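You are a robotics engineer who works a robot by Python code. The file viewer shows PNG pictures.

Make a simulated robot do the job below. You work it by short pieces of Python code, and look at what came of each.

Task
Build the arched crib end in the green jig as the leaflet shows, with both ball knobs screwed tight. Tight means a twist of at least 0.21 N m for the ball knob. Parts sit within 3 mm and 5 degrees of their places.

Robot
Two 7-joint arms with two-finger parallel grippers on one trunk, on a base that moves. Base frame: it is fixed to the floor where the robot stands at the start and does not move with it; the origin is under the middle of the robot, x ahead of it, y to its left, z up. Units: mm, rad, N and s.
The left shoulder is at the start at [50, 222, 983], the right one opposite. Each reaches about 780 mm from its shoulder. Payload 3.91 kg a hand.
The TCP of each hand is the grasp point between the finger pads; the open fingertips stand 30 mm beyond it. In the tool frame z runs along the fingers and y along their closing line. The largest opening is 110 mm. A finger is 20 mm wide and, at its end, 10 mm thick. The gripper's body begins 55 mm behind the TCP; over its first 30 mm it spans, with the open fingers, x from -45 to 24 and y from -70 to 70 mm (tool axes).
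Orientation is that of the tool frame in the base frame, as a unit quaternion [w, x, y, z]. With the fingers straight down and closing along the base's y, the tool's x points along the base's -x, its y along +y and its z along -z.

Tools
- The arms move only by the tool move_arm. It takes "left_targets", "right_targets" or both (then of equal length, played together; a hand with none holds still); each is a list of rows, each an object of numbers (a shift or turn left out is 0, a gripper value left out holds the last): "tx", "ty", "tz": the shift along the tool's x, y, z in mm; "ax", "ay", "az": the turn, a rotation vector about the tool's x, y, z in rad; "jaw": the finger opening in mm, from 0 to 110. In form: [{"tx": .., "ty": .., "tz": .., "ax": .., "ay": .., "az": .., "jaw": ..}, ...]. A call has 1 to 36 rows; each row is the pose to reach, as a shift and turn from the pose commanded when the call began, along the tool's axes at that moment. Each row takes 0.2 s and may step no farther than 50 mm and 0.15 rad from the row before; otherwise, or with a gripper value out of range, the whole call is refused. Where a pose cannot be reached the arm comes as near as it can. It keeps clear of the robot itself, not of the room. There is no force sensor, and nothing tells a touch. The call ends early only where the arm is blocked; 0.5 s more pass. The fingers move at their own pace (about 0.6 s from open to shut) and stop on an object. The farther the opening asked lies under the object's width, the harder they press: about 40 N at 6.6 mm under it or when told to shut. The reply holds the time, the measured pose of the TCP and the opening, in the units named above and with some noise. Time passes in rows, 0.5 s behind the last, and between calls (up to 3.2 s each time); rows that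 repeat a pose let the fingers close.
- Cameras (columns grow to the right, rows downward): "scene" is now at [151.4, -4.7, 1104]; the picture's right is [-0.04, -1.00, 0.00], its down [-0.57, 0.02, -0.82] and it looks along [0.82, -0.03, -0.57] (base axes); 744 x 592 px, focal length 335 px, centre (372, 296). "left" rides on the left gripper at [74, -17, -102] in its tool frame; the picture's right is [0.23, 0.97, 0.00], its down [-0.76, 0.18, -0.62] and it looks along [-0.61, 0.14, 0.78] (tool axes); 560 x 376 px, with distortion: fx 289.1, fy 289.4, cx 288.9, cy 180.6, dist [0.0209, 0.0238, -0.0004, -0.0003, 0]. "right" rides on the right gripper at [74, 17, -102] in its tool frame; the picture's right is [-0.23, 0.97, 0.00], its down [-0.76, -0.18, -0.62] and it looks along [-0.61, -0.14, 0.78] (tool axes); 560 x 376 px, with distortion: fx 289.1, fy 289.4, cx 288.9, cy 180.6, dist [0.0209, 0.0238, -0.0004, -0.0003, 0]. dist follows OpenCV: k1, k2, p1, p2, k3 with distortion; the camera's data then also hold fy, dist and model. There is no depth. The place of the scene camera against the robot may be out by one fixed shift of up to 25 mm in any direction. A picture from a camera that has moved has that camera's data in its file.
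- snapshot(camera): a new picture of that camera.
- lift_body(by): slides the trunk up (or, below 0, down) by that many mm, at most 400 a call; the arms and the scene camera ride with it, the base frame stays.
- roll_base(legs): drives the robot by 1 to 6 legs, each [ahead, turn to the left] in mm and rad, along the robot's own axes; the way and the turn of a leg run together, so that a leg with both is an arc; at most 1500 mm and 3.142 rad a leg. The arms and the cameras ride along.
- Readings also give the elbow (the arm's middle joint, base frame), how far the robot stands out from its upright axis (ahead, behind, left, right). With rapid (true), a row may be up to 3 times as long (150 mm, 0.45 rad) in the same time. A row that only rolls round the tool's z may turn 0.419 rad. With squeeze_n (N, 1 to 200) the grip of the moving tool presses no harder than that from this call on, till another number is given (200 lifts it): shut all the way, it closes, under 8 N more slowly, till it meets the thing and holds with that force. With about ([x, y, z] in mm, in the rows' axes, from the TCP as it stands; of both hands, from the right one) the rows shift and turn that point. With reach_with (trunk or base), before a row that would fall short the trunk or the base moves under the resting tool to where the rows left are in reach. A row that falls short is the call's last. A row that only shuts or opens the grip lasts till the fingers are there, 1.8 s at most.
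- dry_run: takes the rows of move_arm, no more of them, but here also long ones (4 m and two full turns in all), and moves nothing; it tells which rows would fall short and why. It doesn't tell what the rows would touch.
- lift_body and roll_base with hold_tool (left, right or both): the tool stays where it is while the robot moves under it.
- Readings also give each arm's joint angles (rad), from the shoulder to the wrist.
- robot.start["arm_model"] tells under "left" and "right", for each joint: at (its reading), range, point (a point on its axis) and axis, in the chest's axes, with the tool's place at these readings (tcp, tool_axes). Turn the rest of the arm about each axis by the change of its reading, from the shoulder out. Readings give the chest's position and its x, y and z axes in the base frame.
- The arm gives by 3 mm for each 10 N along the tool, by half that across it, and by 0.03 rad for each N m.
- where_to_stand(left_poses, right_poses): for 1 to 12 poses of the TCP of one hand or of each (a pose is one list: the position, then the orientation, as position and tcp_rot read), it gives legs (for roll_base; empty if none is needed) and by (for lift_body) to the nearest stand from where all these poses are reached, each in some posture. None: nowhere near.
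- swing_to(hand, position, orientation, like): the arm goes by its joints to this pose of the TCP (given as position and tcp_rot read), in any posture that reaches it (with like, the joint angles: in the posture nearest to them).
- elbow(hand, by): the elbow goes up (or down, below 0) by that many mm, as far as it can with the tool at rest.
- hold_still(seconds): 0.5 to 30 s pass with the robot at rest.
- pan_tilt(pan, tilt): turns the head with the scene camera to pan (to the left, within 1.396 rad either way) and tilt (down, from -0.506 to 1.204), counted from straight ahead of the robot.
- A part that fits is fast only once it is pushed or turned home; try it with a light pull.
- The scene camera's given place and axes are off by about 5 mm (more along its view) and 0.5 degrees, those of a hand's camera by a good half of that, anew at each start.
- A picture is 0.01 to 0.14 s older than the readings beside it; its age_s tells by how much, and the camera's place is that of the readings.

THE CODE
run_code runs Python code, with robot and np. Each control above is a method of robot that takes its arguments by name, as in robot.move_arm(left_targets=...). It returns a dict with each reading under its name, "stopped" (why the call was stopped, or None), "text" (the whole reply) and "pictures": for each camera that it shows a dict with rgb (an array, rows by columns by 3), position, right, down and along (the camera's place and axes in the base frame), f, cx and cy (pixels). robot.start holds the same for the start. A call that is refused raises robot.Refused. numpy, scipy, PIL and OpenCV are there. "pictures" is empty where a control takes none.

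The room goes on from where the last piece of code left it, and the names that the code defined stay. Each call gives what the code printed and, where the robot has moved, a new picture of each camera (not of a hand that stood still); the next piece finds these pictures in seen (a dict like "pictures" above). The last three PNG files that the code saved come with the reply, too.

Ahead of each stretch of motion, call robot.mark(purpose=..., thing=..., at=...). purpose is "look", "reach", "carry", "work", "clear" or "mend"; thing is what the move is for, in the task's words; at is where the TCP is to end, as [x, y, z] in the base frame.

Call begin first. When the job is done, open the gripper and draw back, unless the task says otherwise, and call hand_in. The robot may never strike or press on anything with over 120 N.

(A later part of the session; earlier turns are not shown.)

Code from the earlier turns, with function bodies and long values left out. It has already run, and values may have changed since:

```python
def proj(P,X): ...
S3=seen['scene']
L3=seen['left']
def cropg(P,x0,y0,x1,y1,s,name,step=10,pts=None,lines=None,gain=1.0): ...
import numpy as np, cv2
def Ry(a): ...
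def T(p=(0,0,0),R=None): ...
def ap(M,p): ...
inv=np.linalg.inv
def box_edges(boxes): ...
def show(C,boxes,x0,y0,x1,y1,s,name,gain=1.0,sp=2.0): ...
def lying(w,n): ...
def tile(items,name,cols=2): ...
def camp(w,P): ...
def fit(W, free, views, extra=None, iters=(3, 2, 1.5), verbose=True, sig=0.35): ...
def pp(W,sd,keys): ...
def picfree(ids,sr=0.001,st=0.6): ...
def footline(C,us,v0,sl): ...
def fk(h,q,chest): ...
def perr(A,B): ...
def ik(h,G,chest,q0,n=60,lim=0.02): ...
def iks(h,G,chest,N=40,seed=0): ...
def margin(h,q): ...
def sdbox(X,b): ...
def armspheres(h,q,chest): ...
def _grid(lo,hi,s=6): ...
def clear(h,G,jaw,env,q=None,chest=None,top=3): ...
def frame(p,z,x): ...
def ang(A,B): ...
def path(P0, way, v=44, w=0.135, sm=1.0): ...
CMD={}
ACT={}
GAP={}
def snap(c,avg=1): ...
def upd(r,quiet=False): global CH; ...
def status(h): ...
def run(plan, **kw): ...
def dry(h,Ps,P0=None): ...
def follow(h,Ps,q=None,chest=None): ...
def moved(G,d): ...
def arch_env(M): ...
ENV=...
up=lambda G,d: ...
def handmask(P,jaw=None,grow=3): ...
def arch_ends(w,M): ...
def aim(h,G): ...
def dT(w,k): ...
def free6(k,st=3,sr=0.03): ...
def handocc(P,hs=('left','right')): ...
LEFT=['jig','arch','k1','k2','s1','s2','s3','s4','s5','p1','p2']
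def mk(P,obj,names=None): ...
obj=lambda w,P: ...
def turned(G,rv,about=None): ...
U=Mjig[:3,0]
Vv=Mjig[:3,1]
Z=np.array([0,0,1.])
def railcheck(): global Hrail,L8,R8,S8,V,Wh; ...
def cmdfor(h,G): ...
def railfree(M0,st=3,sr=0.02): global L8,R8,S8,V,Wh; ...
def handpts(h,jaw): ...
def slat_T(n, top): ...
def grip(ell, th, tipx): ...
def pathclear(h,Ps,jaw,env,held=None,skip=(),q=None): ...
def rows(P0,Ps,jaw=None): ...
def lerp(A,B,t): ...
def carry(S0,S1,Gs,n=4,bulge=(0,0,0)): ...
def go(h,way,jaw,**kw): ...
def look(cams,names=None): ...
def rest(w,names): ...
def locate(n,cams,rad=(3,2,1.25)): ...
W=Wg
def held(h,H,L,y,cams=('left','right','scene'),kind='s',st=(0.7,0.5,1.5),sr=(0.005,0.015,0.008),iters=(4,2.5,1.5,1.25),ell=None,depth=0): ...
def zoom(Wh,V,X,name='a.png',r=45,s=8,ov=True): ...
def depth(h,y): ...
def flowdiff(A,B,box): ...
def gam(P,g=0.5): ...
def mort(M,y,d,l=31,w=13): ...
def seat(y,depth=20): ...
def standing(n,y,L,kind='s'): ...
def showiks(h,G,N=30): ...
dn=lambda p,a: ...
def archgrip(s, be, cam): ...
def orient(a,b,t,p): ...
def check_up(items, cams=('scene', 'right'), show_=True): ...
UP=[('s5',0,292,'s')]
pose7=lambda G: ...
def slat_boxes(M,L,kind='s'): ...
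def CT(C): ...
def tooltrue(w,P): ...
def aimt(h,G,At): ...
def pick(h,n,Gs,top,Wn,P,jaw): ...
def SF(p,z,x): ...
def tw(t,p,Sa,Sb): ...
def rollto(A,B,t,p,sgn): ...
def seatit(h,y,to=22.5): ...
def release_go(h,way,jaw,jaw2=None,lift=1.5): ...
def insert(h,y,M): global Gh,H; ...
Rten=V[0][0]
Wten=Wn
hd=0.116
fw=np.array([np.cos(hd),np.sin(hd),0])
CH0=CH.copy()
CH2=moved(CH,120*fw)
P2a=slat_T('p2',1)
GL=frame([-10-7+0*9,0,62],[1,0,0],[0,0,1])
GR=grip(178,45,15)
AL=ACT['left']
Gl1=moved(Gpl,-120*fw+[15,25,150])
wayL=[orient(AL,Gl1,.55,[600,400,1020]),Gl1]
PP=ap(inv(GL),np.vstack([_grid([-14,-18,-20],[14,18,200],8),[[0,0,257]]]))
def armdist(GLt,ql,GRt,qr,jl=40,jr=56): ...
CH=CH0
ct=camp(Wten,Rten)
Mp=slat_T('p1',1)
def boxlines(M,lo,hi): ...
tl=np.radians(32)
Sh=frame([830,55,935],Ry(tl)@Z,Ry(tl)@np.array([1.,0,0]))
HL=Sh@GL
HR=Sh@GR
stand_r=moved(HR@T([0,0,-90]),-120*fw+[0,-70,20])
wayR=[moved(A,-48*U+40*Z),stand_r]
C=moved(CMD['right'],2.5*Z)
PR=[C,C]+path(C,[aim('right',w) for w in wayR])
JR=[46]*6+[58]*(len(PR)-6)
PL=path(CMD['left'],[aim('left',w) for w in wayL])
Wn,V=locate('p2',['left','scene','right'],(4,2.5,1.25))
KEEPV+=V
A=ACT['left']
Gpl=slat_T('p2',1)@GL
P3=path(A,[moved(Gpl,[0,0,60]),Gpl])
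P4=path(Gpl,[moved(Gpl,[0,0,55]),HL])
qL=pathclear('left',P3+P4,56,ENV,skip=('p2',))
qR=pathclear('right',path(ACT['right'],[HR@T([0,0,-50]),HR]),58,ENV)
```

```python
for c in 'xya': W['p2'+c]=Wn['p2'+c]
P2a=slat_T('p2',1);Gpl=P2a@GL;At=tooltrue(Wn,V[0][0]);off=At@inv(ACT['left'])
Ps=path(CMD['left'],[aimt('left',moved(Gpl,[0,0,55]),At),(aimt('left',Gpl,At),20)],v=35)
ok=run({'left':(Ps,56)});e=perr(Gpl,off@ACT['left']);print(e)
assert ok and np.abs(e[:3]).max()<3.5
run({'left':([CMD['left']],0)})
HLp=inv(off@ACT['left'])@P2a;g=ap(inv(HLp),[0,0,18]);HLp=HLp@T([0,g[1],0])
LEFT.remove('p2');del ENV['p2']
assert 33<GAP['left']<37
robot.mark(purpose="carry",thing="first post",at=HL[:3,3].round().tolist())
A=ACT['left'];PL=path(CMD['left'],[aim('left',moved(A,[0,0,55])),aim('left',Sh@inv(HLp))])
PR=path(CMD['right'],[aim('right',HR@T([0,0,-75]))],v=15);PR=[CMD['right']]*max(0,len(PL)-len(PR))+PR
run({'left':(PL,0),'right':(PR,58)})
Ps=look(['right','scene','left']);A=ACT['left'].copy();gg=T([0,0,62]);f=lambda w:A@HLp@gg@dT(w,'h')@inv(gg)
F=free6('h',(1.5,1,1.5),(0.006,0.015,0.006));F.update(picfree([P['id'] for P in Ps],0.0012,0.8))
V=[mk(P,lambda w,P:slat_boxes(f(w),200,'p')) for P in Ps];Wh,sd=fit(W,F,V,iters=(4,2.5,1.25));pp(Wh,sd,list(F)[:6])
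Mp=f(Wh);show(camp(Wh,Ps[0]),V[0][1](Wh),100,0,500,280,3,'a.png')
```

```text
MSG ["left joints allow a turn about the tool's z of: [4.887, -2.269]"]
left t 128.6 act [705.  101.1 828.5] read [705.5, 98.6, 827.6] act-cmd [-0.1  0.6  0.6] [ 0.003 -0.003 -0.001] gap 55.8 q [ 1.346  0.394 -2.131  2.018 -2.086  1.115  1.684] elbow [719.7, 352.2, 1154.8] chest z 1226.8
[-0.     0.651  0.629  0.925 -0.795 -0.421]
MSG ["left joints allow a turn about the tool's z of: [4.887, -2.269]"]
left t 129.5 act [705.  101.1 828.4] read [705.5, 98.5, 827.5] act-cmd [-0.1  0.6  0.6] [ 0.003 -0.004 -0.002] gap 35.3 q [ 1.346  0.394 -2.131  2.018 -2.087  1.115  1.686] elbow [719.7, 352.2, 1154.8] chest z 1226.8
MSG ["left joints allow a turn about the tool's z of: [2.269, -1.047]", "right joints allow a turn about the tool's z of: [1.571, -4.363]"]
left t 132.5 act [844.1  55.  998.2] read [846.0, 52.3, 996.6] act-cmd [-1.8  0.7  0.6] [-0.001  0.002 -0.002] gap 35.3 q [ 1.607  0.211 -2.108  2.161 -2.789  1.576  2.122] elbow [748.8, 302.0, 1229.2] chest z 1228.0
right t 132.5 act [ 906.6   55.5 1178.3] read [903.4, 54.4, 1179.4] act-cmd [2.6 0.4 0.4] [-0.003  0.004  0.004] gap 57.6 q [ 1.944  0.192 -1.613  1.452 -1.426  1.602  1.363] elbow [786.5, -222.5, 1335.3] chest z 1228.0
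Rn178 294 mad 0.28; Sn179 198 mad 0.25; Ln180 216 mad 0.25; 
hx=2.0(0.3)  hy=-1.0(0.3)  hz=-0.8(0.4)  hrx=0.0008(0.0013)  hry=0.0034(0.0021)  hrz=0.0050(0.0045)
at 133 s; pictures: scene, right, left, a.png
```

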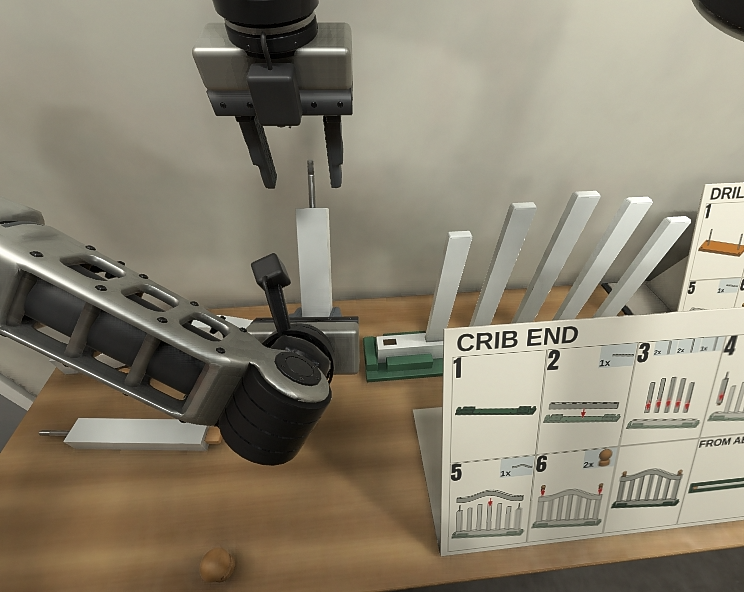

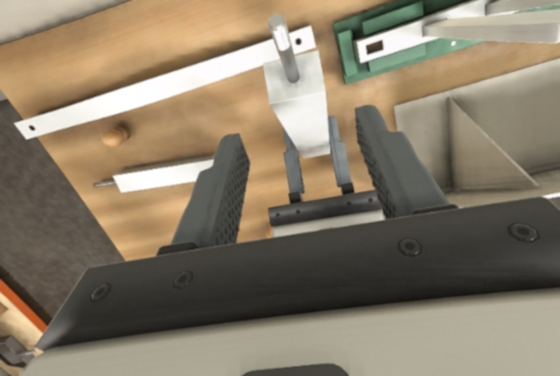

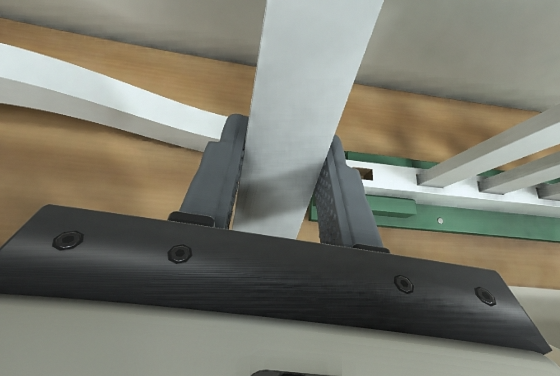

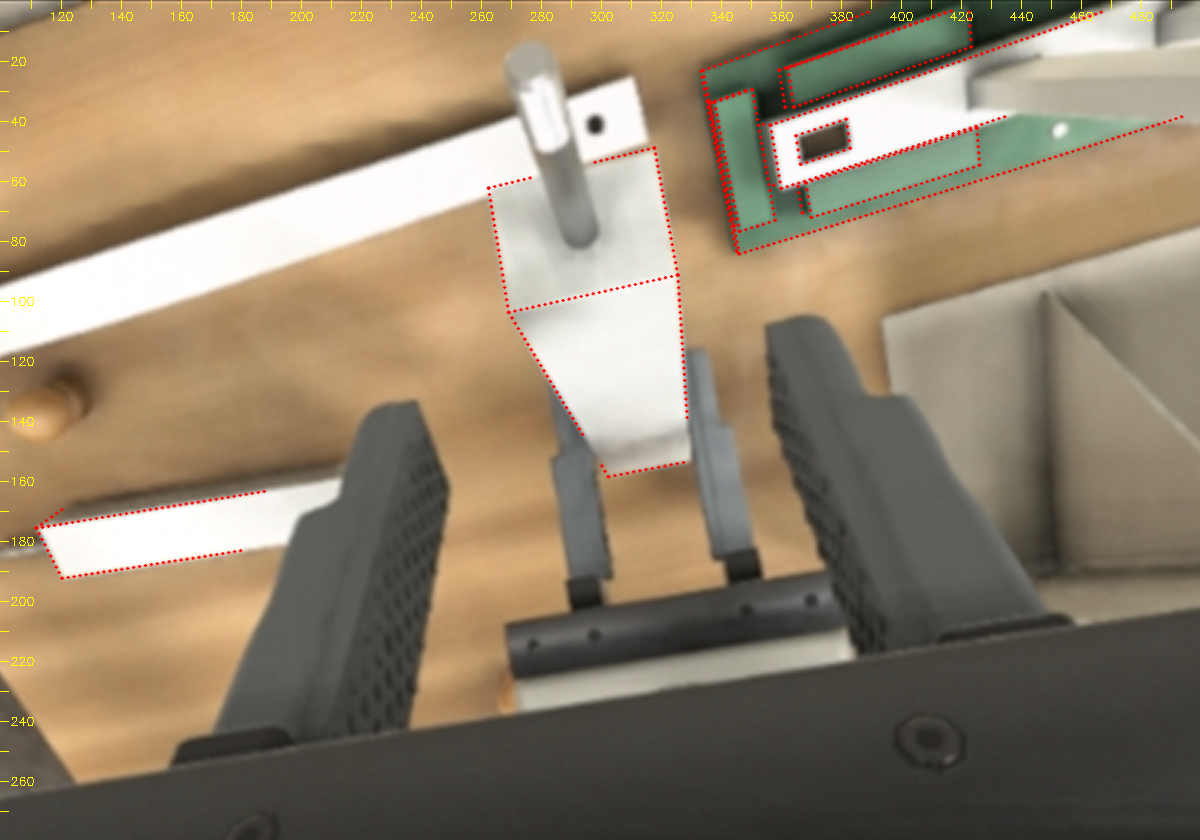

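```python
At=tooltrue(Wh,Ps[0]);off=At@inv(ACT['right']);Gt=Mp@GR
robot.mark(purpose="reach",thing="first post",at=Gt[:3,3].round().tolist())
ok=run({'right':(path(CMD['right'],[aimt('right',Gt,At)],v=22,sm=0.7),58)});e=perr(Gt,off@ACT['right']);print(e)
assert ok and np.abs(e[:3]).max()<3.5
run({'right':([CMD['right']],0)})
H=inv(off@ACT['right'])@Mp;g=ap(inv(H),[0,0,18]);H=H@T([0,g[1],0]);Gh=inv(H)
PPr=ap(H,np.vstack([_grid([-14,-18,0],[14,18,200],8),_grid([-6,-11,-20],[6,11,0],6),[[0,0,257]]]))
A=ACT['right'];Ge=seat(-228,-32)@Gh
wayR=[orient(A,Ge,.45,[905,15,1135]),orient(A,Ge,1,[868,-110,1135]),moved(Ge,-56*U+50*Z+40*Vv),(moved(Ge,16*Z-8*U),28),(Ge,14)]
P2=path(A,wayR);pathclear('right',P2,36,ENV,PPr);print(dry('right',P2,A))
Gs1=grip(176,42,11);Gp1=slat_T('p1',1)@Gs1;AL=ACT['left']
wayL=[AL@T([0,0,-55]),orient(AL,Gp1,.3,[790,190,1020]),orient(AL,Gp1,.85,[785,370,960]),moved(Gp1,[0,0,85]),moved(Gp1,[0,0,48])]
P3=path(AL,wayL);pathclear('left',P3+[Gp1],54,ENV);print(dry('left',P3+[Gp1],AL))
```

```text
MSG ["right joints allow a turn about the tool's z of: [1.571, -4.363]"]
right t 134.1 act [ 919.3   53.8 1099.4] read [917.0, 53.7, 1099.8] act-cmd [-0.3 -0.3 -0.6] [-0.004  0.002 -0.003] gap 57.6 q [ 1.815  0.199 -1.7    1.478 -1.541  1.477  1.391] elbow [798.9, -224.9, 1298.6] chest z 1228.0
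[-2.951 -0.692 -1.015 -0.49  -0.671 -1.831]
MSG ["right joints allow a turn about the tool's z of: [1.571, -4.363]"]
right t 135.1 act [ 919.6   53.8 1099.7] read [917.3, 53.8, 1100.2] act-cmd [-0.  -0.2 -0.3] [-0.004  0.002 -0.002] gap 35.5 q [ 1.815  0.199 -1.7    1.477 -1.541  1.477  1.389] elbow [798.9, -224.9, 1298.6] chest z 1228.0
 n 19 ikerr 0.0 margin 0.04 q [ 2.099  1.754 -2.083  1.684 -1.661  0.802  0.004] 
 [(12.1, 'held', 'rail', 18), (22.2, 'held', 'ups3', 5), (24.7, 'fing', 'ups4', 15), (26.6, 'held', 'ups4', 14), (26.8, 'held', 'ups2', 7), (28.6, 'held', 'ups5', 8)]
every row is in reach
 n 22 ikerr 0.0 margin 0.03 q [ 1.177  1.022 -1.981  0.983 -0.52   1.189  0.891] 
 [(2.7, 'fing', 'table', 21), (9.1, 'fing', 'p1', 21), (29.9, 'fing', 'k2', 20), (86.7, 'body', 'leaf', 0), (99.5, 'fing', 'leaf', 0), (109.2, 'fing', 'arch', 14)]
every row is in reach
at 135 s; pictures: scene, right
```

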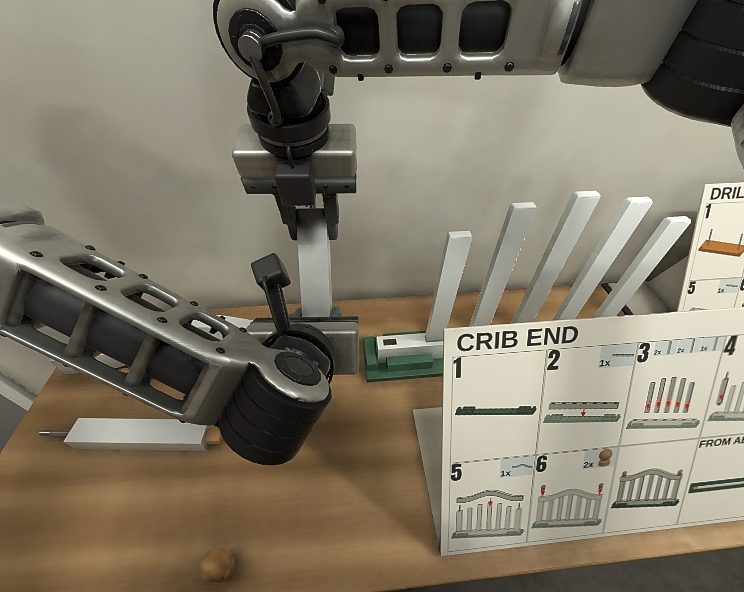

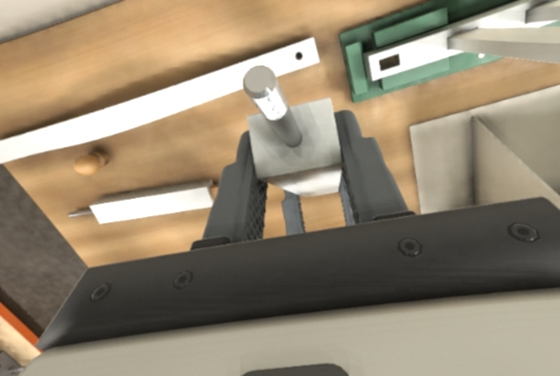

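```python
wayR[1]=orient(A,Ge,1,[862,-110,1138]);wayR[0]=orient(A,Ge,.5,[900,15,1138]);wayR[2]=moved(Ge,-60*U+52*Z+25*Vv)
P2=path(A,wayR);pathclear('right',P2,36,ENV,PPr)
print([fk('right',q,CH)[1][3].round().tolist() for q,e in follow('right',P2)[::3]])
assert dry('right',P2,A)=='every row is in reach'
am_=lambda h,w:[aim(h,it) if isinstance(it,np.ndarray) else (aim(h,it[0]),)+tuple(it[1:]) for it in w]
PL=[CMD['left']]*2+path(CMD['left'],am_('left',wayL));PR=[CMD['right']]*6+path(CMD['right'],am_('right',wayR))
robot.mark(purpose="carry",thing="first post",at=(seat(-228,0)@Gh)[:3,3].round().tolist())
run({'left':(PL,55),'right':(PR,0)})
M,Wh,V=held('right',H,200,-228.2,cams=('right','scene'),kind='p',st=(1.2,0.8,1.5),ell=178)
zoom(Wh,V[:1],M[:3,3],r=70,s=5);show(camp(Wh,V[1][0]),V[1][1](Wh),560,130,744,340,4,'b.png')
```

```text
n 20 ikerr 0.0 margin 0.03 q [ 2.108  1.755 -2.091  1.684 -1.663  0.804  0.003] 
 [(12.1, 'held', 'rail', 19), (25.8, 'held', 'ups3', 5), (29.2, 'fing', 'ups4', 16), (31.7, 'held', 'ups2', 7), (32.7, 'held', 'leaf', 13), (33.7, 'held', 'jig', 19)]
[[799.0, -231.0, 1301.0], [775.0, -309.0, 1332.0], [701.0, -434.0, 1307.0], [569.0, -511.0, 1234.0], [484.0, -512.0, 1183.0], [482.0, -512.0, 1180.0], [516.0, -516.0, 1199.0]]
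MSG ["left joints allow a turn about the tool's z of: [4.189, -2.094]", "right joints allow a turn about the tool's z of: [2.967, -2.967]"]
left t 140.9 act [791.5 422.1 872.8] read [792.4, 420.0, 871.1] act-cmd [ 0.5  1.2 -0.5] [ 0.001  0.001 -0.003] gap 55.7 q [ 1.265  1.131 -1.915  1.148 -0.646  1.222  1.035] elbow [566.6, 500.7, 1178.2] chest z 1227.8
right t 140.9 act [ 940.9 -507.2 1073.8] read [939.6, -508.3, 1072.2] act-cmd [ 0.3 -1.3  3.3] [ 0.002 -0.002 -0.002] gap 35.5 q [ 2.075  1.754 -2.053  1.677 -1.639  0.805 -0.019] elbow [515.4, -513.6, 1199.7] chest z 1227.8
Rn187 181 mad 0.26; Sn188 338 mad 0.25; 
hx=-1.3(0.3)  hy=-0.9(0.5)  hz=-2.6(0.5)  hrx=-0.0010(0.0025)  hry=0.0010(0.0019)  hrz=0.0005(0.0044)
lower end in mortise frame [-0.61 -1.36 32.94] tilt [ 0.002 -0.003  0.002]
at 141 s; pictures: scene, right, left, a.png, b.png
```

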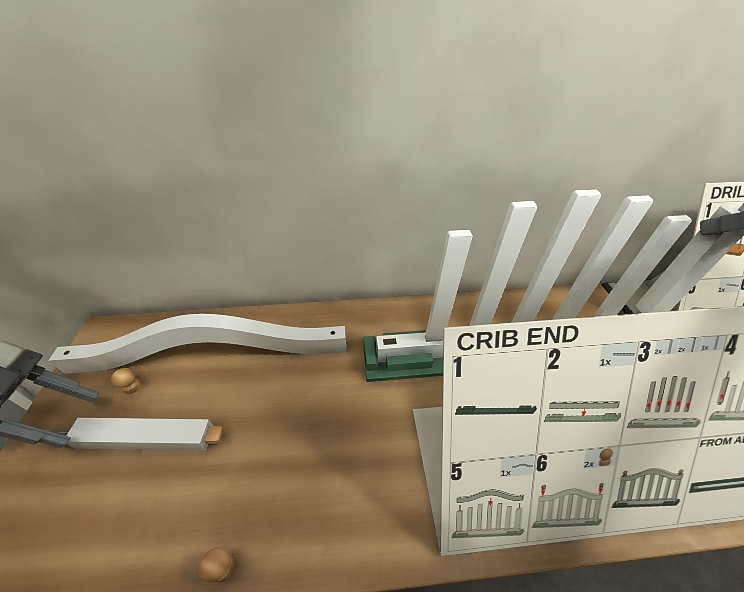

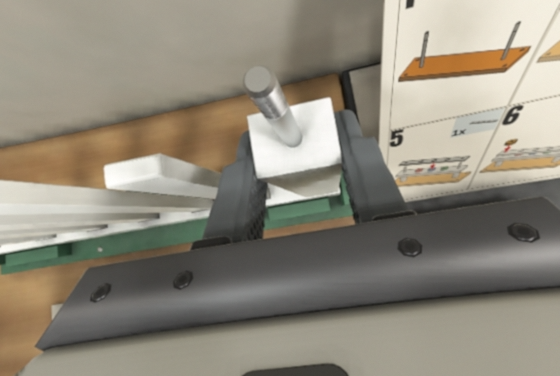

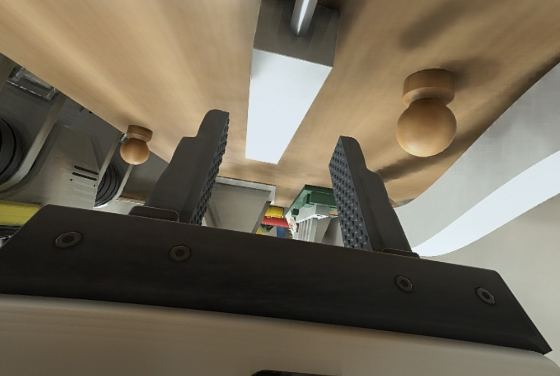

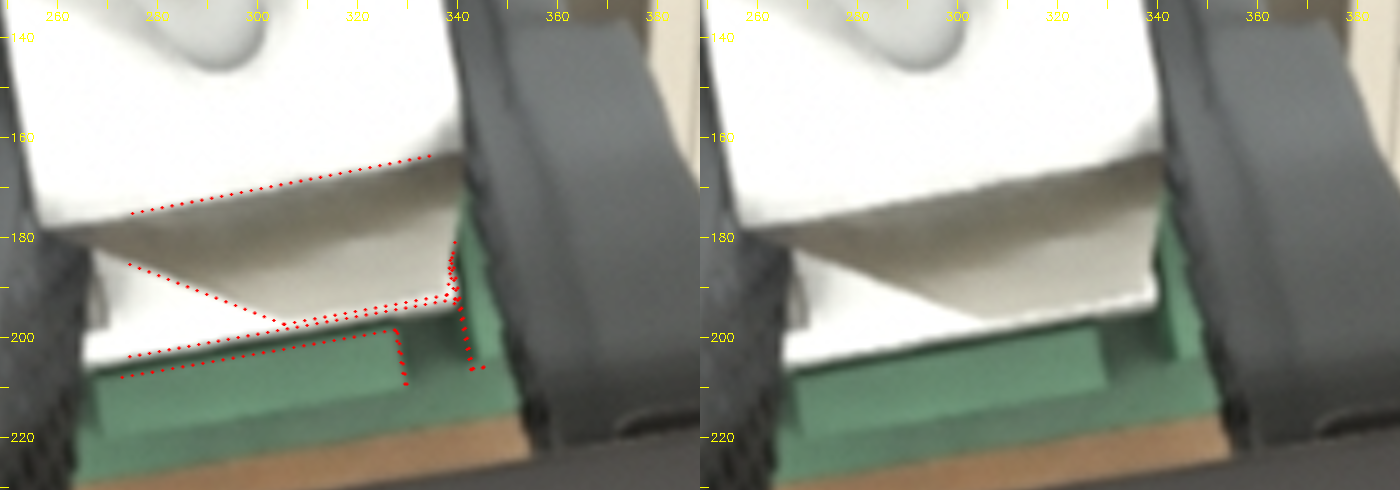

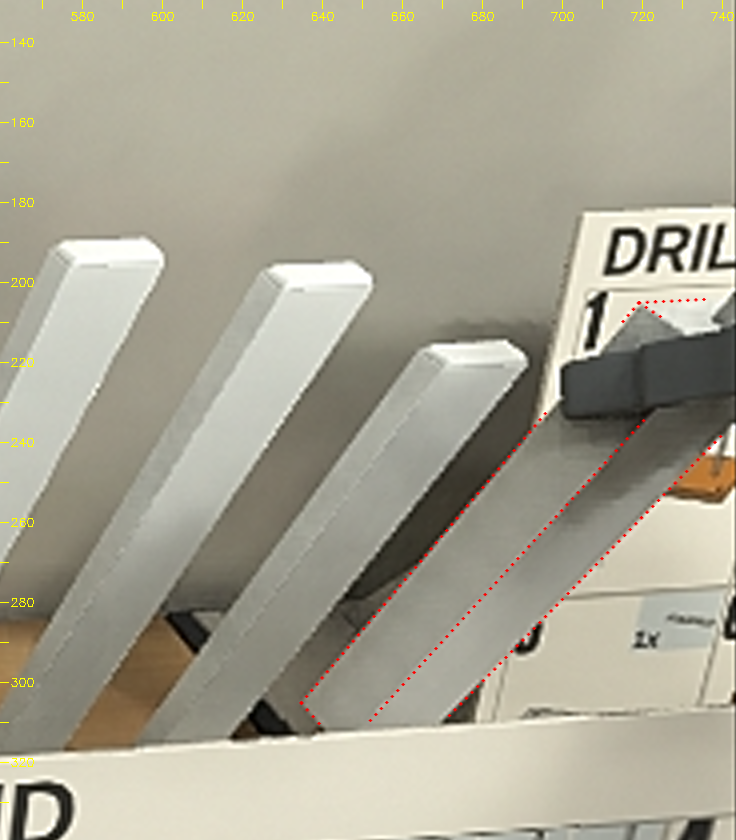

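```python
H=inv(ACT['right'])@M;Gh=inv(H);y=-228.2
go('right',[(seat(y,-23)@Gh,6),(seat(y,-14)@Gh,4)],0,sm=0.4);print(depth('right',y))
P0=look(['right'])[0];cropg(P0,240,140,370,230,8,'a.png')
```

```text
MSG ["right joints allow a turn about the tool's z of: [2.967, -2.967]"]
right t 142.5 act [ 941.2 -504.8 1053. ] read [939.5, -506.6, 1052.3] act-cmd [-0.4 -0.9  1.5] [ 0.004 -0.004  0.002] gap 35.5 q [ 2.04   1.745 -2.089  1.676 -1.646  0.735 -0.01 ] elbow [515.3, -514.7, 1203.2] chest z 1227.8
(array([-0.21,  0.91, 12.22]), array([ 0.002, -0.002,  0.004]))
at 142 s; pictures: scene, right, a.png
```

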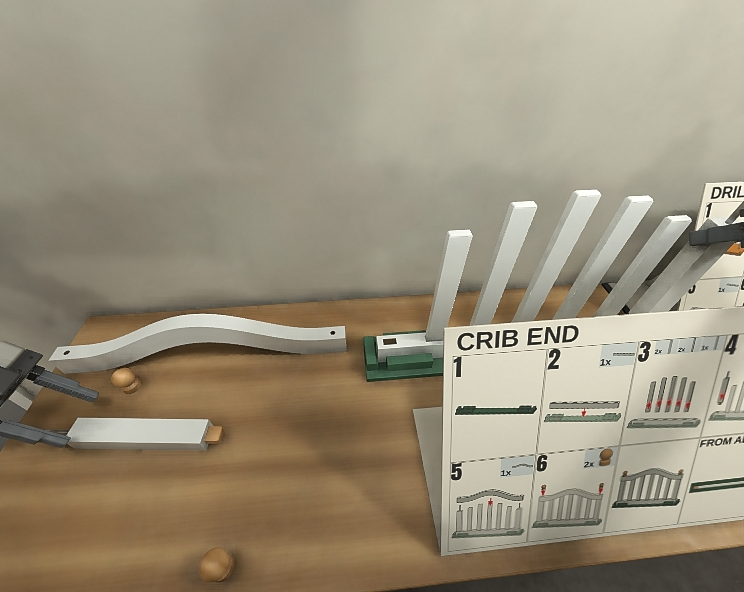

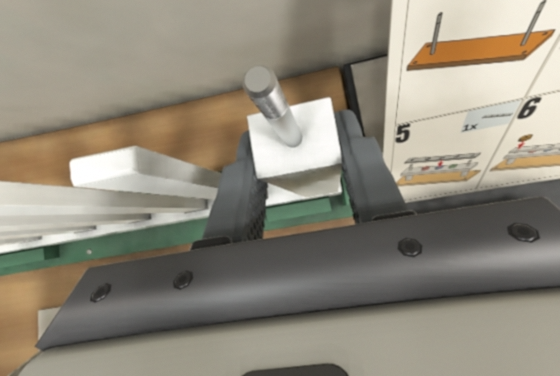

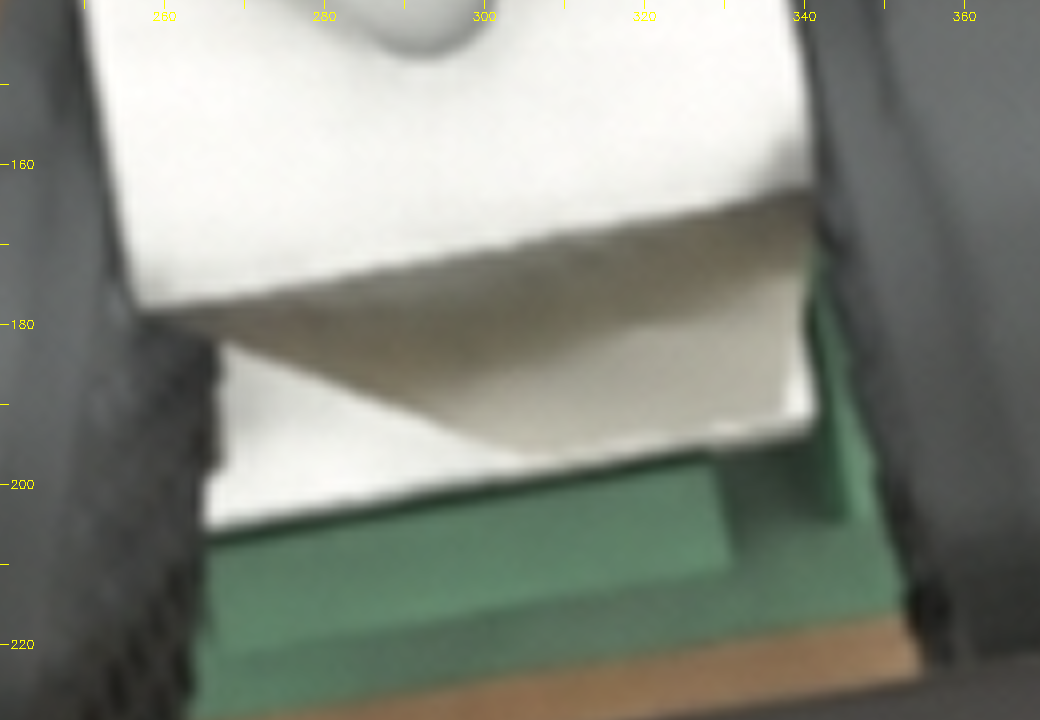

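```python
robot.mark(purpose="work",thing="first post",at=(seat(y,0)@Gh)[:3,3].round().tolist())
seatit('right',y,6.0)
P1=look(['right'])[0];print('slip',flowdiff(P0,P1,(240,60,345,182)))
```

```text
MSG ["right joints allow a turn about the tool's z of: [2.967, -2.967]"]
right t 143.7 act [ 941.7 -504.4 1038.5] read [940.1, -505.0, 1038.4] act-cmd [ 0.  -0.5  5.1] [-0.001 -0.005  0.002] gap 35.5 q [ 2.009  1.738 -2.117  1.67  -1.651  0.674 -0.005] elbow [519.0, -516.2, 1203.5] chest z 1227.1
(array([ 0.42,  0.44, -2.33]), array([-0.003, -0.003,  0.004]))
slip [ 0.02 -0.08]
at 144 s; pictures: scene, right
```

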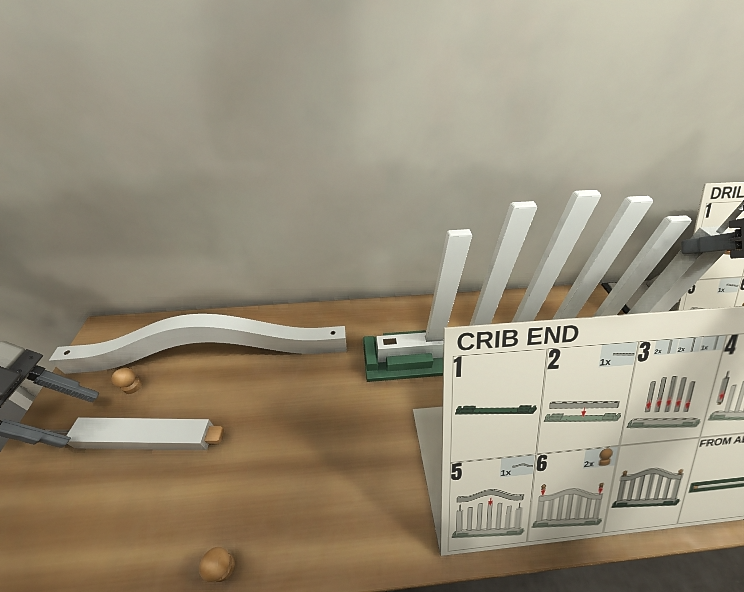

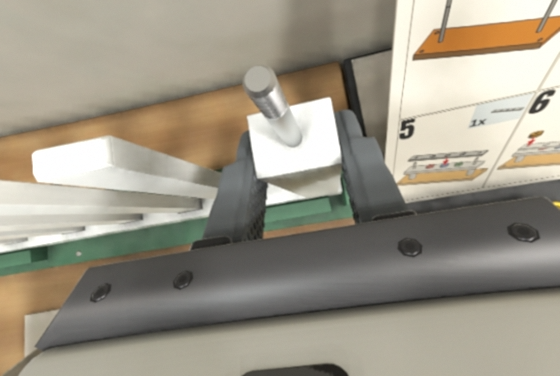

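```python
Sa_=look(['scene'])[0];C1=CMD['right'].copy();d1=depth('right',y)[0][2]
run({'right':(path(C1,[moved(C1,-6*Z)],v=4,sm=0.3),0)});print(depth('right',y))
Sb_,Rb_=look(['scene','right'])
run({'right':(path(CMD['right'],[moved(C1,6.5*Z)],v=6,sm=0.3),0)});print(depth('right',y))
Sc_,Rc_=look(['scene','right'])
for nm,bx in dict(post=(640,255,700,305),s4=(660,208,695,240),s5=(565,182,605,215),s3=(440,222,478,255),leaf=(450,330,560,400)).items(): print(nm,flowdiff(Sa_,Sb_,bx),flowdiff(Sb_,Sc_,bx))
print('slip',flowdiff(P0,Rb_,(240,60,345,182)),flowdiff(P0,Rc_,(240,60,345,182)))
```

```text
MSG ["right joints allow a turn about the tool's z of: [2.967, -2.967]"]
right t 144.8 act [ 941.  -504.  1038.9] read [940.5, -504.9, 1038.2] act-cmd [-0.6 -0.1 11.5] [-0.001 -0.016  0.003] gap 35.5 q [ 2.005  1.737 -2.115  1.667 -1.646  0.663 -0.009] elbow [516.2, -515.1, 1203.5] chest z 1226.1
(array([ 1.88,  0.6 , -1.73]), array([-0.004, -0.014,  0.005]))
MSG ["right joints allow a turn about the tool's z of: [2.967, -2.967]"]
right t 145.8 act [ 943.1 -505.3 1041.7] read [940.5, -506.7, 1042.5] act-cmd [ 1.4 -1.4  1.9] [ 0.003 -0.008  0.002] gap 35.5 q [ 2.004  1.737 -2.1    1.667 -1.641  0.686 -0.012] elbow [516.2, -515.1, 1203.5] chest z 1225.3
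(array([2.48, 0.13, 0.97]), array([ 0.001, -0.007,  0.004]))
post [ 0.52 -0.8 ] [0.36 0.01]
s4 [ 0.86 -1.09] [0.18 0.15]
s5 [ 0.94 -1.48] [-0.21  0.24]
s3 [ 0.33 -2.24] [-1.34 -1.26]
leaf [ 0.94 -1.54] [-0.49  1.07]
slip [-0.05 -0.36] [-0.09 -0.37]
at 146 s; pictures: scene
```

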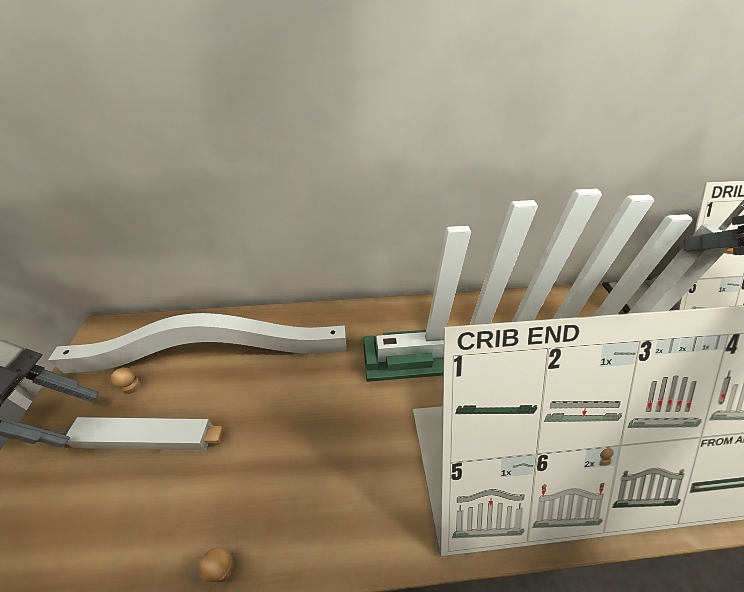

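```python
for nm,bx in dict(s4top=(25,130,125,190),railmid=(40,215,190,250),jigblock=(275,200,345,225),rail_near=(268,180,345,200),table_leaf=(400,100,540,200)).items(): print(nm,flowdiff(P1,Rb_,bx),flowdiff(Rb_,Rc_,bx))
Mt_=ap(seat(-150),[0,0,248]);print('s4 top if it stays',proj(camp(W,Rc_),Mt_)-proj(camp(W,Rb_),Mt_),'if it rises 2.3',proj(camp(W,Rc_),Mt_+2.3*Z+1.3*Vv)-proj(camp(W,Rb_),Mt_))
Wh,V=check_up(UP,('scene','right'),False)
tile([lambda:cropg(Rb_,240,160,370,230,8,'_t.png'),lambda:cropg(Rc_,240,160,370,230,8,'_t.png')],'a.png',1)
tile([lambda P=P:cropg(P,350,170,744,390,3,'_t.png') for P in(Sa_,Sc_)],'b.png',1)
```

```text
s4top [0.03 0.83] [6.92 3.98]
railmid [0.22 1.61] [ 2.13 -0.81]
jigblock [0.62 1.85] [-0.98 -0.21]
rail_near [0.66 1.32] [-0.12 -0.29]
table_leaf [0.63 1.77] [-1.24  0.19]
s4 top if it stays [[4.64  8.792]] if it rises 2.3 [[-4.999  8.459]]
Sn204 867 mad 0.21; Rn205 412 mad 0.51; 
s5 foot [-0.1 -0.   2.6] top [-3.6  3.1  2.5] yaw -0.001 sd z 0.6 rx 0.0026 ry 0.0028
s4 foot [ 0.2 -0.1  0. ] top [ 0.7 -0.   0. ] yaw 0.002 sd z 0.4 rx 0.0019 ry 0.0015
s1 foot [ 0.2  0.  -0.1] top [ 1.9 -1.1 -0.1] yaw -0.009 sd z 0.5 rx 0.0020 ry 0.0016
s2 foot [-0.1  0.1  1.7] top [-1.8  1.4  1.7] yaw 0.001 sd z 0.9 rx 0.0033 ry 0.0048
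s3 foot [ 0.   0.1 -0.1] top [ 0.8  0.1 -0.1] yaw 0.001 sd z 1.5 rx 0.0039 ry 0.0083
at 146 s; pictures: a.png, b.png
```

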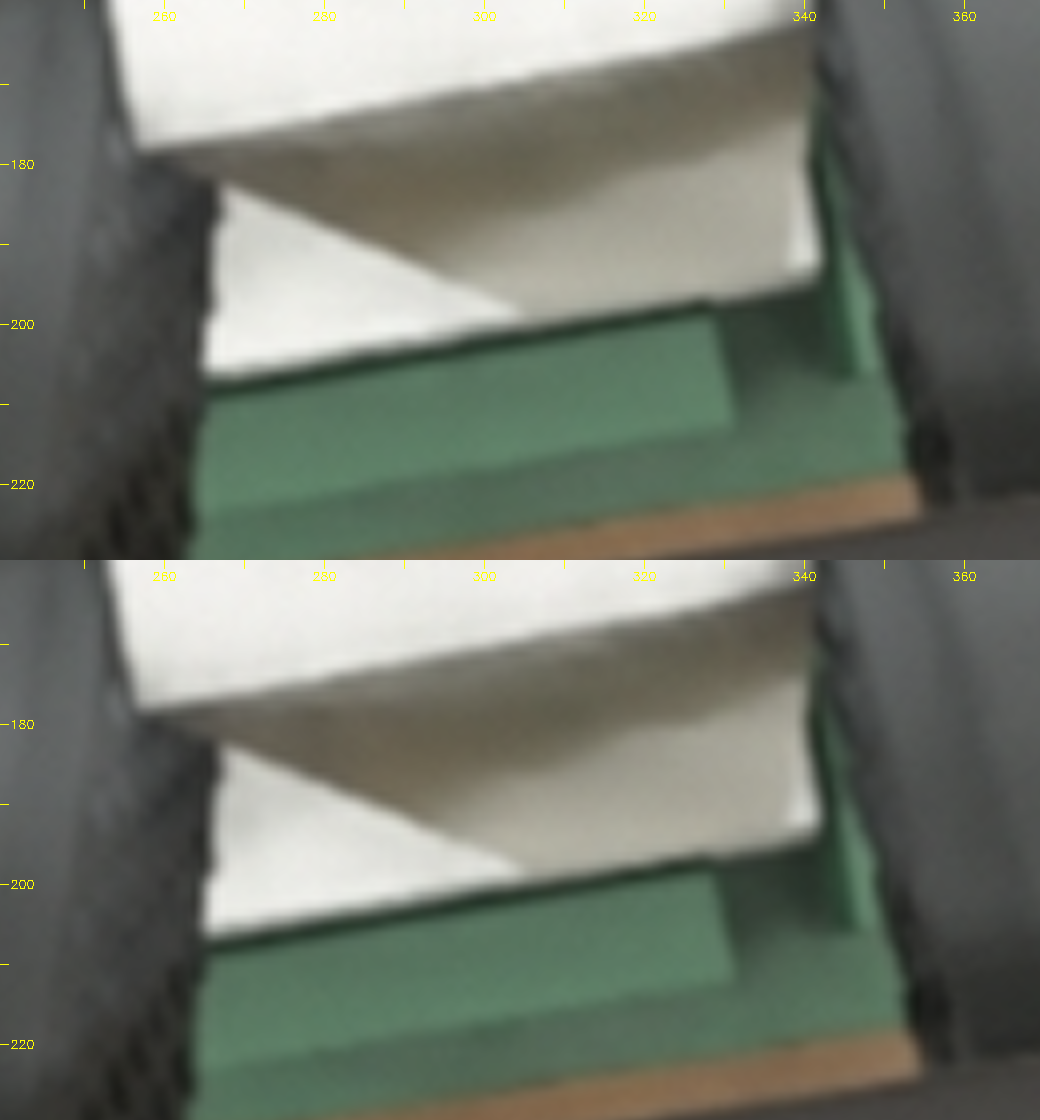

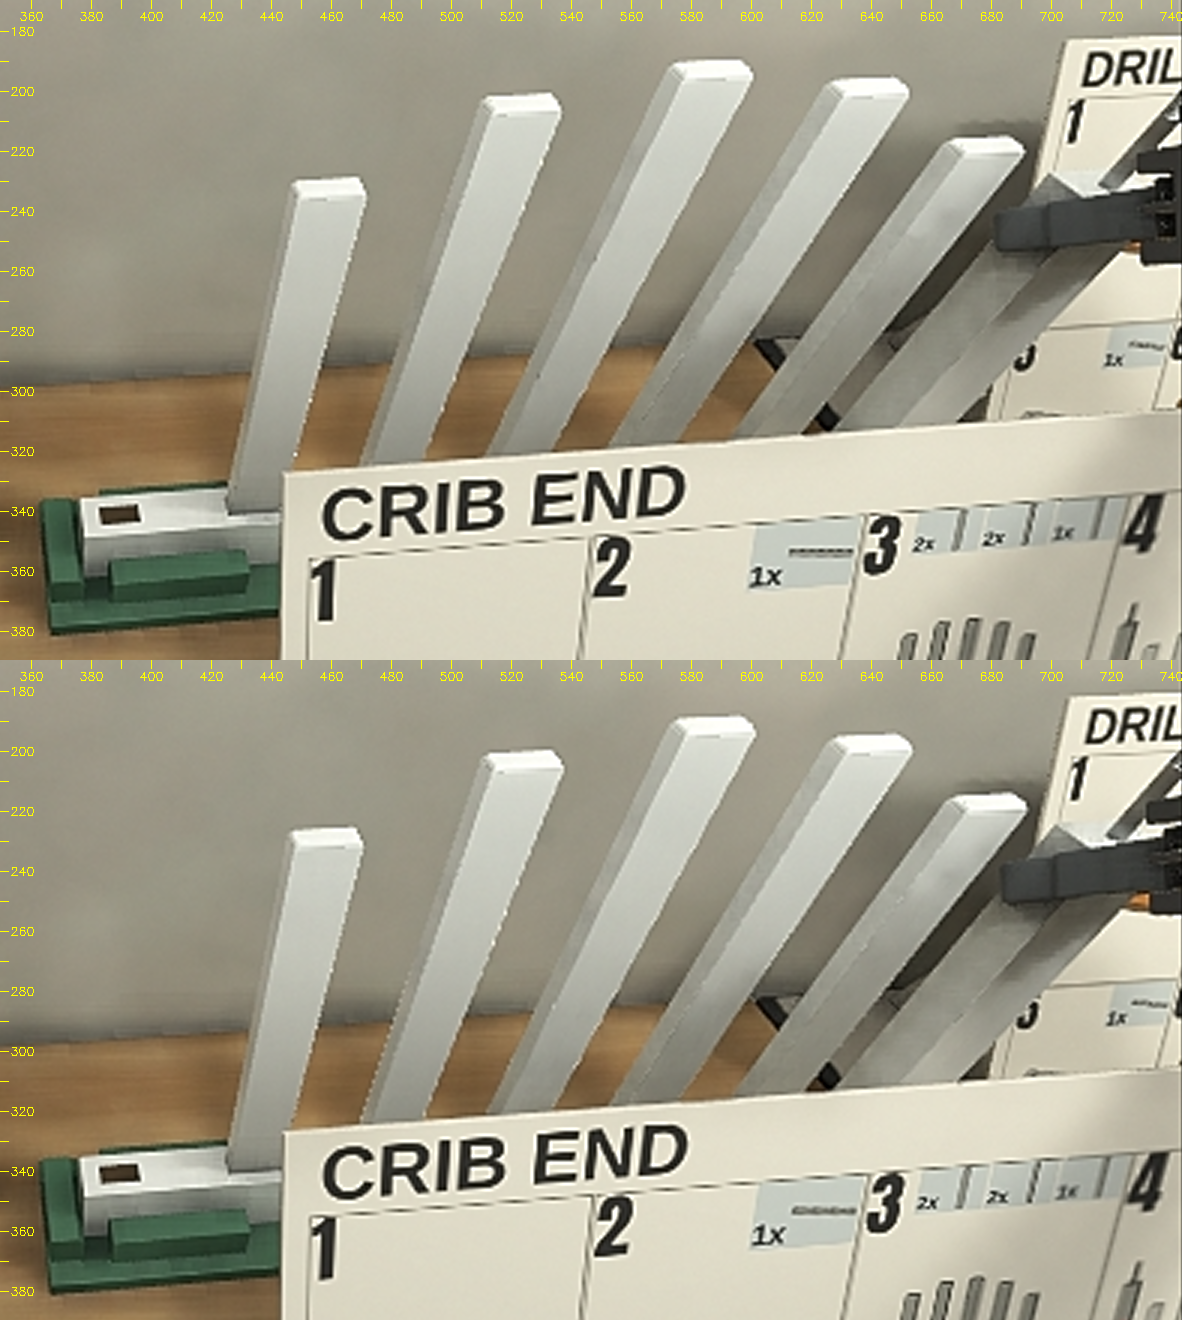

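```python
Wn,V=locate('p1',['left','scene'],(4,2.5,1.25));KEEPV.append(V[0]);PL0=V[0][0]
for c in 'xya': W['p1'+c]=Wn['p1'+c]
Sa=slat_T('p1',1);Gp1=Sa@Gs1;At=tooltrue(Wn,PL0);offL=At@inv(ACT['left'])
standing('p2',-228.2,200,'p');UP.append(('p2',-228.2,200,'p'))
th=np.radians(25);Gobs=frame(ap(seat(-228.2,0),[-92,-8,308]),np.cos(th)*U-np.sin(th)*Z,Z)
A=moved(ACT['right'],-3*Z);wayR=[A@T([0,0,-65]),Gobs];P2=path(A,wayR);pathclear('right',P2,[54]*4+[110]*(len(P2)-4),ENV);print(dry('right',P2,ACT['right']))
C=moved(CMD['right'],-4*Z);PR=[C,C,C,C]+path(C,am_('right',wayR));JR=[0,0,54,54]+[54]*4+[110]*(len(PR)-8)
PL=path(CMD['left'],[aimt('left',Gp1,At)],v=14,sm=0.7);PL=[CMD['left']]*(len(PR)-len(PL))+PL
robot.mark(purpose="reach",thing="second post",at=Gp1[:3,3].round().tolist())
ok=run({'right':(PR,JR),'left':(PL,55)});e=perr(Gp1,offL@ACT['left']);print(e)
assert ok and np.abs(e[:3]).max()<3.2
run({'left':([CMD['left']],0)})
H=inv(offL@ACT['left'])@Sa;g=ap(inv(H),[0,0,18]);H=H@T([0,g[1],0]);Gh=inv(H)
LEFT.remove('p1');del ENV['p1']
PPl=ap(H,np.vstack([_grid([-14,-18,0],[14,18,200],8),_grid([-6,-11,-20],[6,11,0],6),[[0,0,257]]]))
A=ACT['left'];y=228.2;Ge=seat(y,-32)@Gh
way=[moved(A,[0,-4,80]),orient(A,Ge,.3,[850,330,1005]),orient(A,Ge,.7,[905,150,1075]),orient(A,Ge,1,[908,5,1105]),(moved(Ge,14*Z),28),(Ge,14)]
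P2=path(A,way);pathclear('left',P2[1:],36,ENV,PPl,skip=('table',));print(dry('left',P2+[seat(y,8)@Gh],A))
```

```text
Ln206 136 mad 0.17; Sn207 238 mad 0.21; 
moved by [-0.2501, -0.7913, 0.0006]
Ln206_0=0.0012(0.0005)  Ln206_1=-0.0001(0.0006)  Ln206_2=0.0001(0.0007)  Ln206_3=0.0(0.3)  Ln206_4=0.4(0.4)  Ln206_5=-0.7(0.2)  b_Ln206=0.2(0.1)
 n 6 ikerr 0.0 margin 0.42 q [ 2.155  2.143 -1.813  1.946 -1.579  0.799 -0.198] 
 [(8.1, 'fing', 'upp2', 0), (20.4, 'fing', 'ups4', 0), (24.2, 'body', 'leaf', 1)]
every row is in reach
MSG ["left joints allow a turn about the tool's z of: [4.014, -2.269]", "right joints allow a turn about the tool's z of: [3.142, -2.793]"]
right t 148.6 act [ 864.7 -519.  1157.9] read [862.4, -520.6, 1156.1] act-cmd [ 1.8 -0.5  3.9] [-0.003  0.003 -0.002] gap 109.9 q [ 2.169  2.142 -1.81   1.948 -1.595  0.827 -0.192] elbow [424.3, -486.1, 1139.0] chest z 1225.7
left t 148.6 act [787.2 420.7 825.8] read [787.2, 419.6, 826.0] act-cmd [ 0.2 -0.1 -0.6] [ 0.002 -0.001 -0.   ] gap 55.7 q [ 1.164  1.049 -1.944  1.026 -0.552  1.175  0.915] elbow [578.1, 486.4, 1154.4] chest z 1225.7
[-1.609  0.258 -0.72   0.618 -0.853  0.72 ]
MSG ["left joints allow a turn about the tool's z of: [4.014, -2.269]"]
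left t 149.1 act [787.  420.7 825.9] read [787.1, 419.6, 826.0] act-cmd [ 0.1 -0.1 -0.5] [ 0.001 -0.001 -0.001] gap 35.1 q [ 1.164  1.049 -1.943  1.026 -0.552  1.175  0.913] elbow [578.1, 486.4, 1154.4] chest z 1225.7
 n 22 ikerr 0.0 margin 0.27 q [ 1.929 -0.13  -1.981  1.694 -2.117  1.295  1.965] 
 [(12.1, 'held', 'rail', 21), (30.2, 'fing', 'ups3', 20), (33.8, 'held', 'jig', 21), (35.8, 'body', 'leaf', 21), (37.3, 'fing', 'k2', 0), (45.2, 'held', 'ups3', 20)]
every row is in reach
at 149 s; pictures: scene, right, left
```

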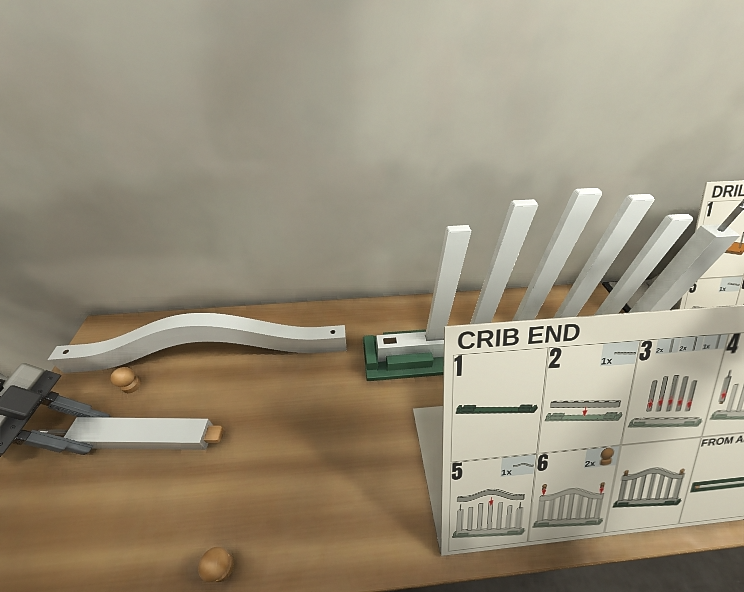

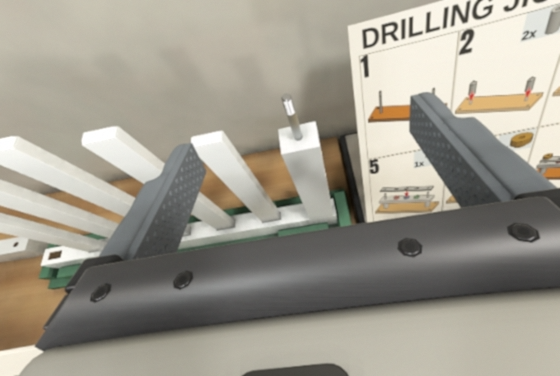

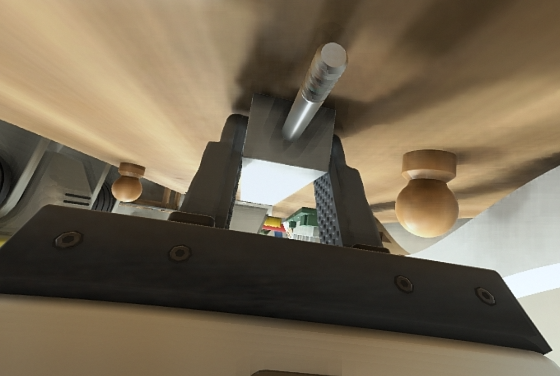

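```python
Lstud=snap('left')
robot.mark(purpose="carry",thing="second post",at=(seat(y,0)@Gh)[:3,3].round().tolist())
go('left',way,0)
M,Wh,V=held('left',H,200,y,cams=('left','scene','right'),kind='p',st=(1.2,0.8,1.5),ell=176)
zoom(Wh,V[:2],M[:3,3],r=60,s=6)
```

```text
MSG ["left joints allow a turn about the tool's z of: [2.793, -1.571]"]
left t 154.0 act [ 903.3  -49.7 1068.9] read [904.8, -51.0, 1067.5] act-cmd [-1.9  1.4 -0.5] [-0.006  0.002  0.002] gap 35.1 q [ 1.92  -0.127 -1.972  1.696 -2.124  1.304  1.969] elbow [740.7, 198.8, 1317.8] chest z 1226.0
Ln215 154 mad 0.26; Sn216 152 mad 0.23; Rn217 77 mad 0.22; 
hx=1.9(0.3)  hy=-0.7(0.4)  hz=-1.6(0.4)  hrx=-0.0048(0.0027)  hry=-0.0040(0.0020)  hrz=0.0001(0.0046)
lower end in mortise frame [ 0.17 -1.04 30.31] tilt [-0.011 -0.001  0.002]
at 154 s; pictures: scene, left, a.png
```

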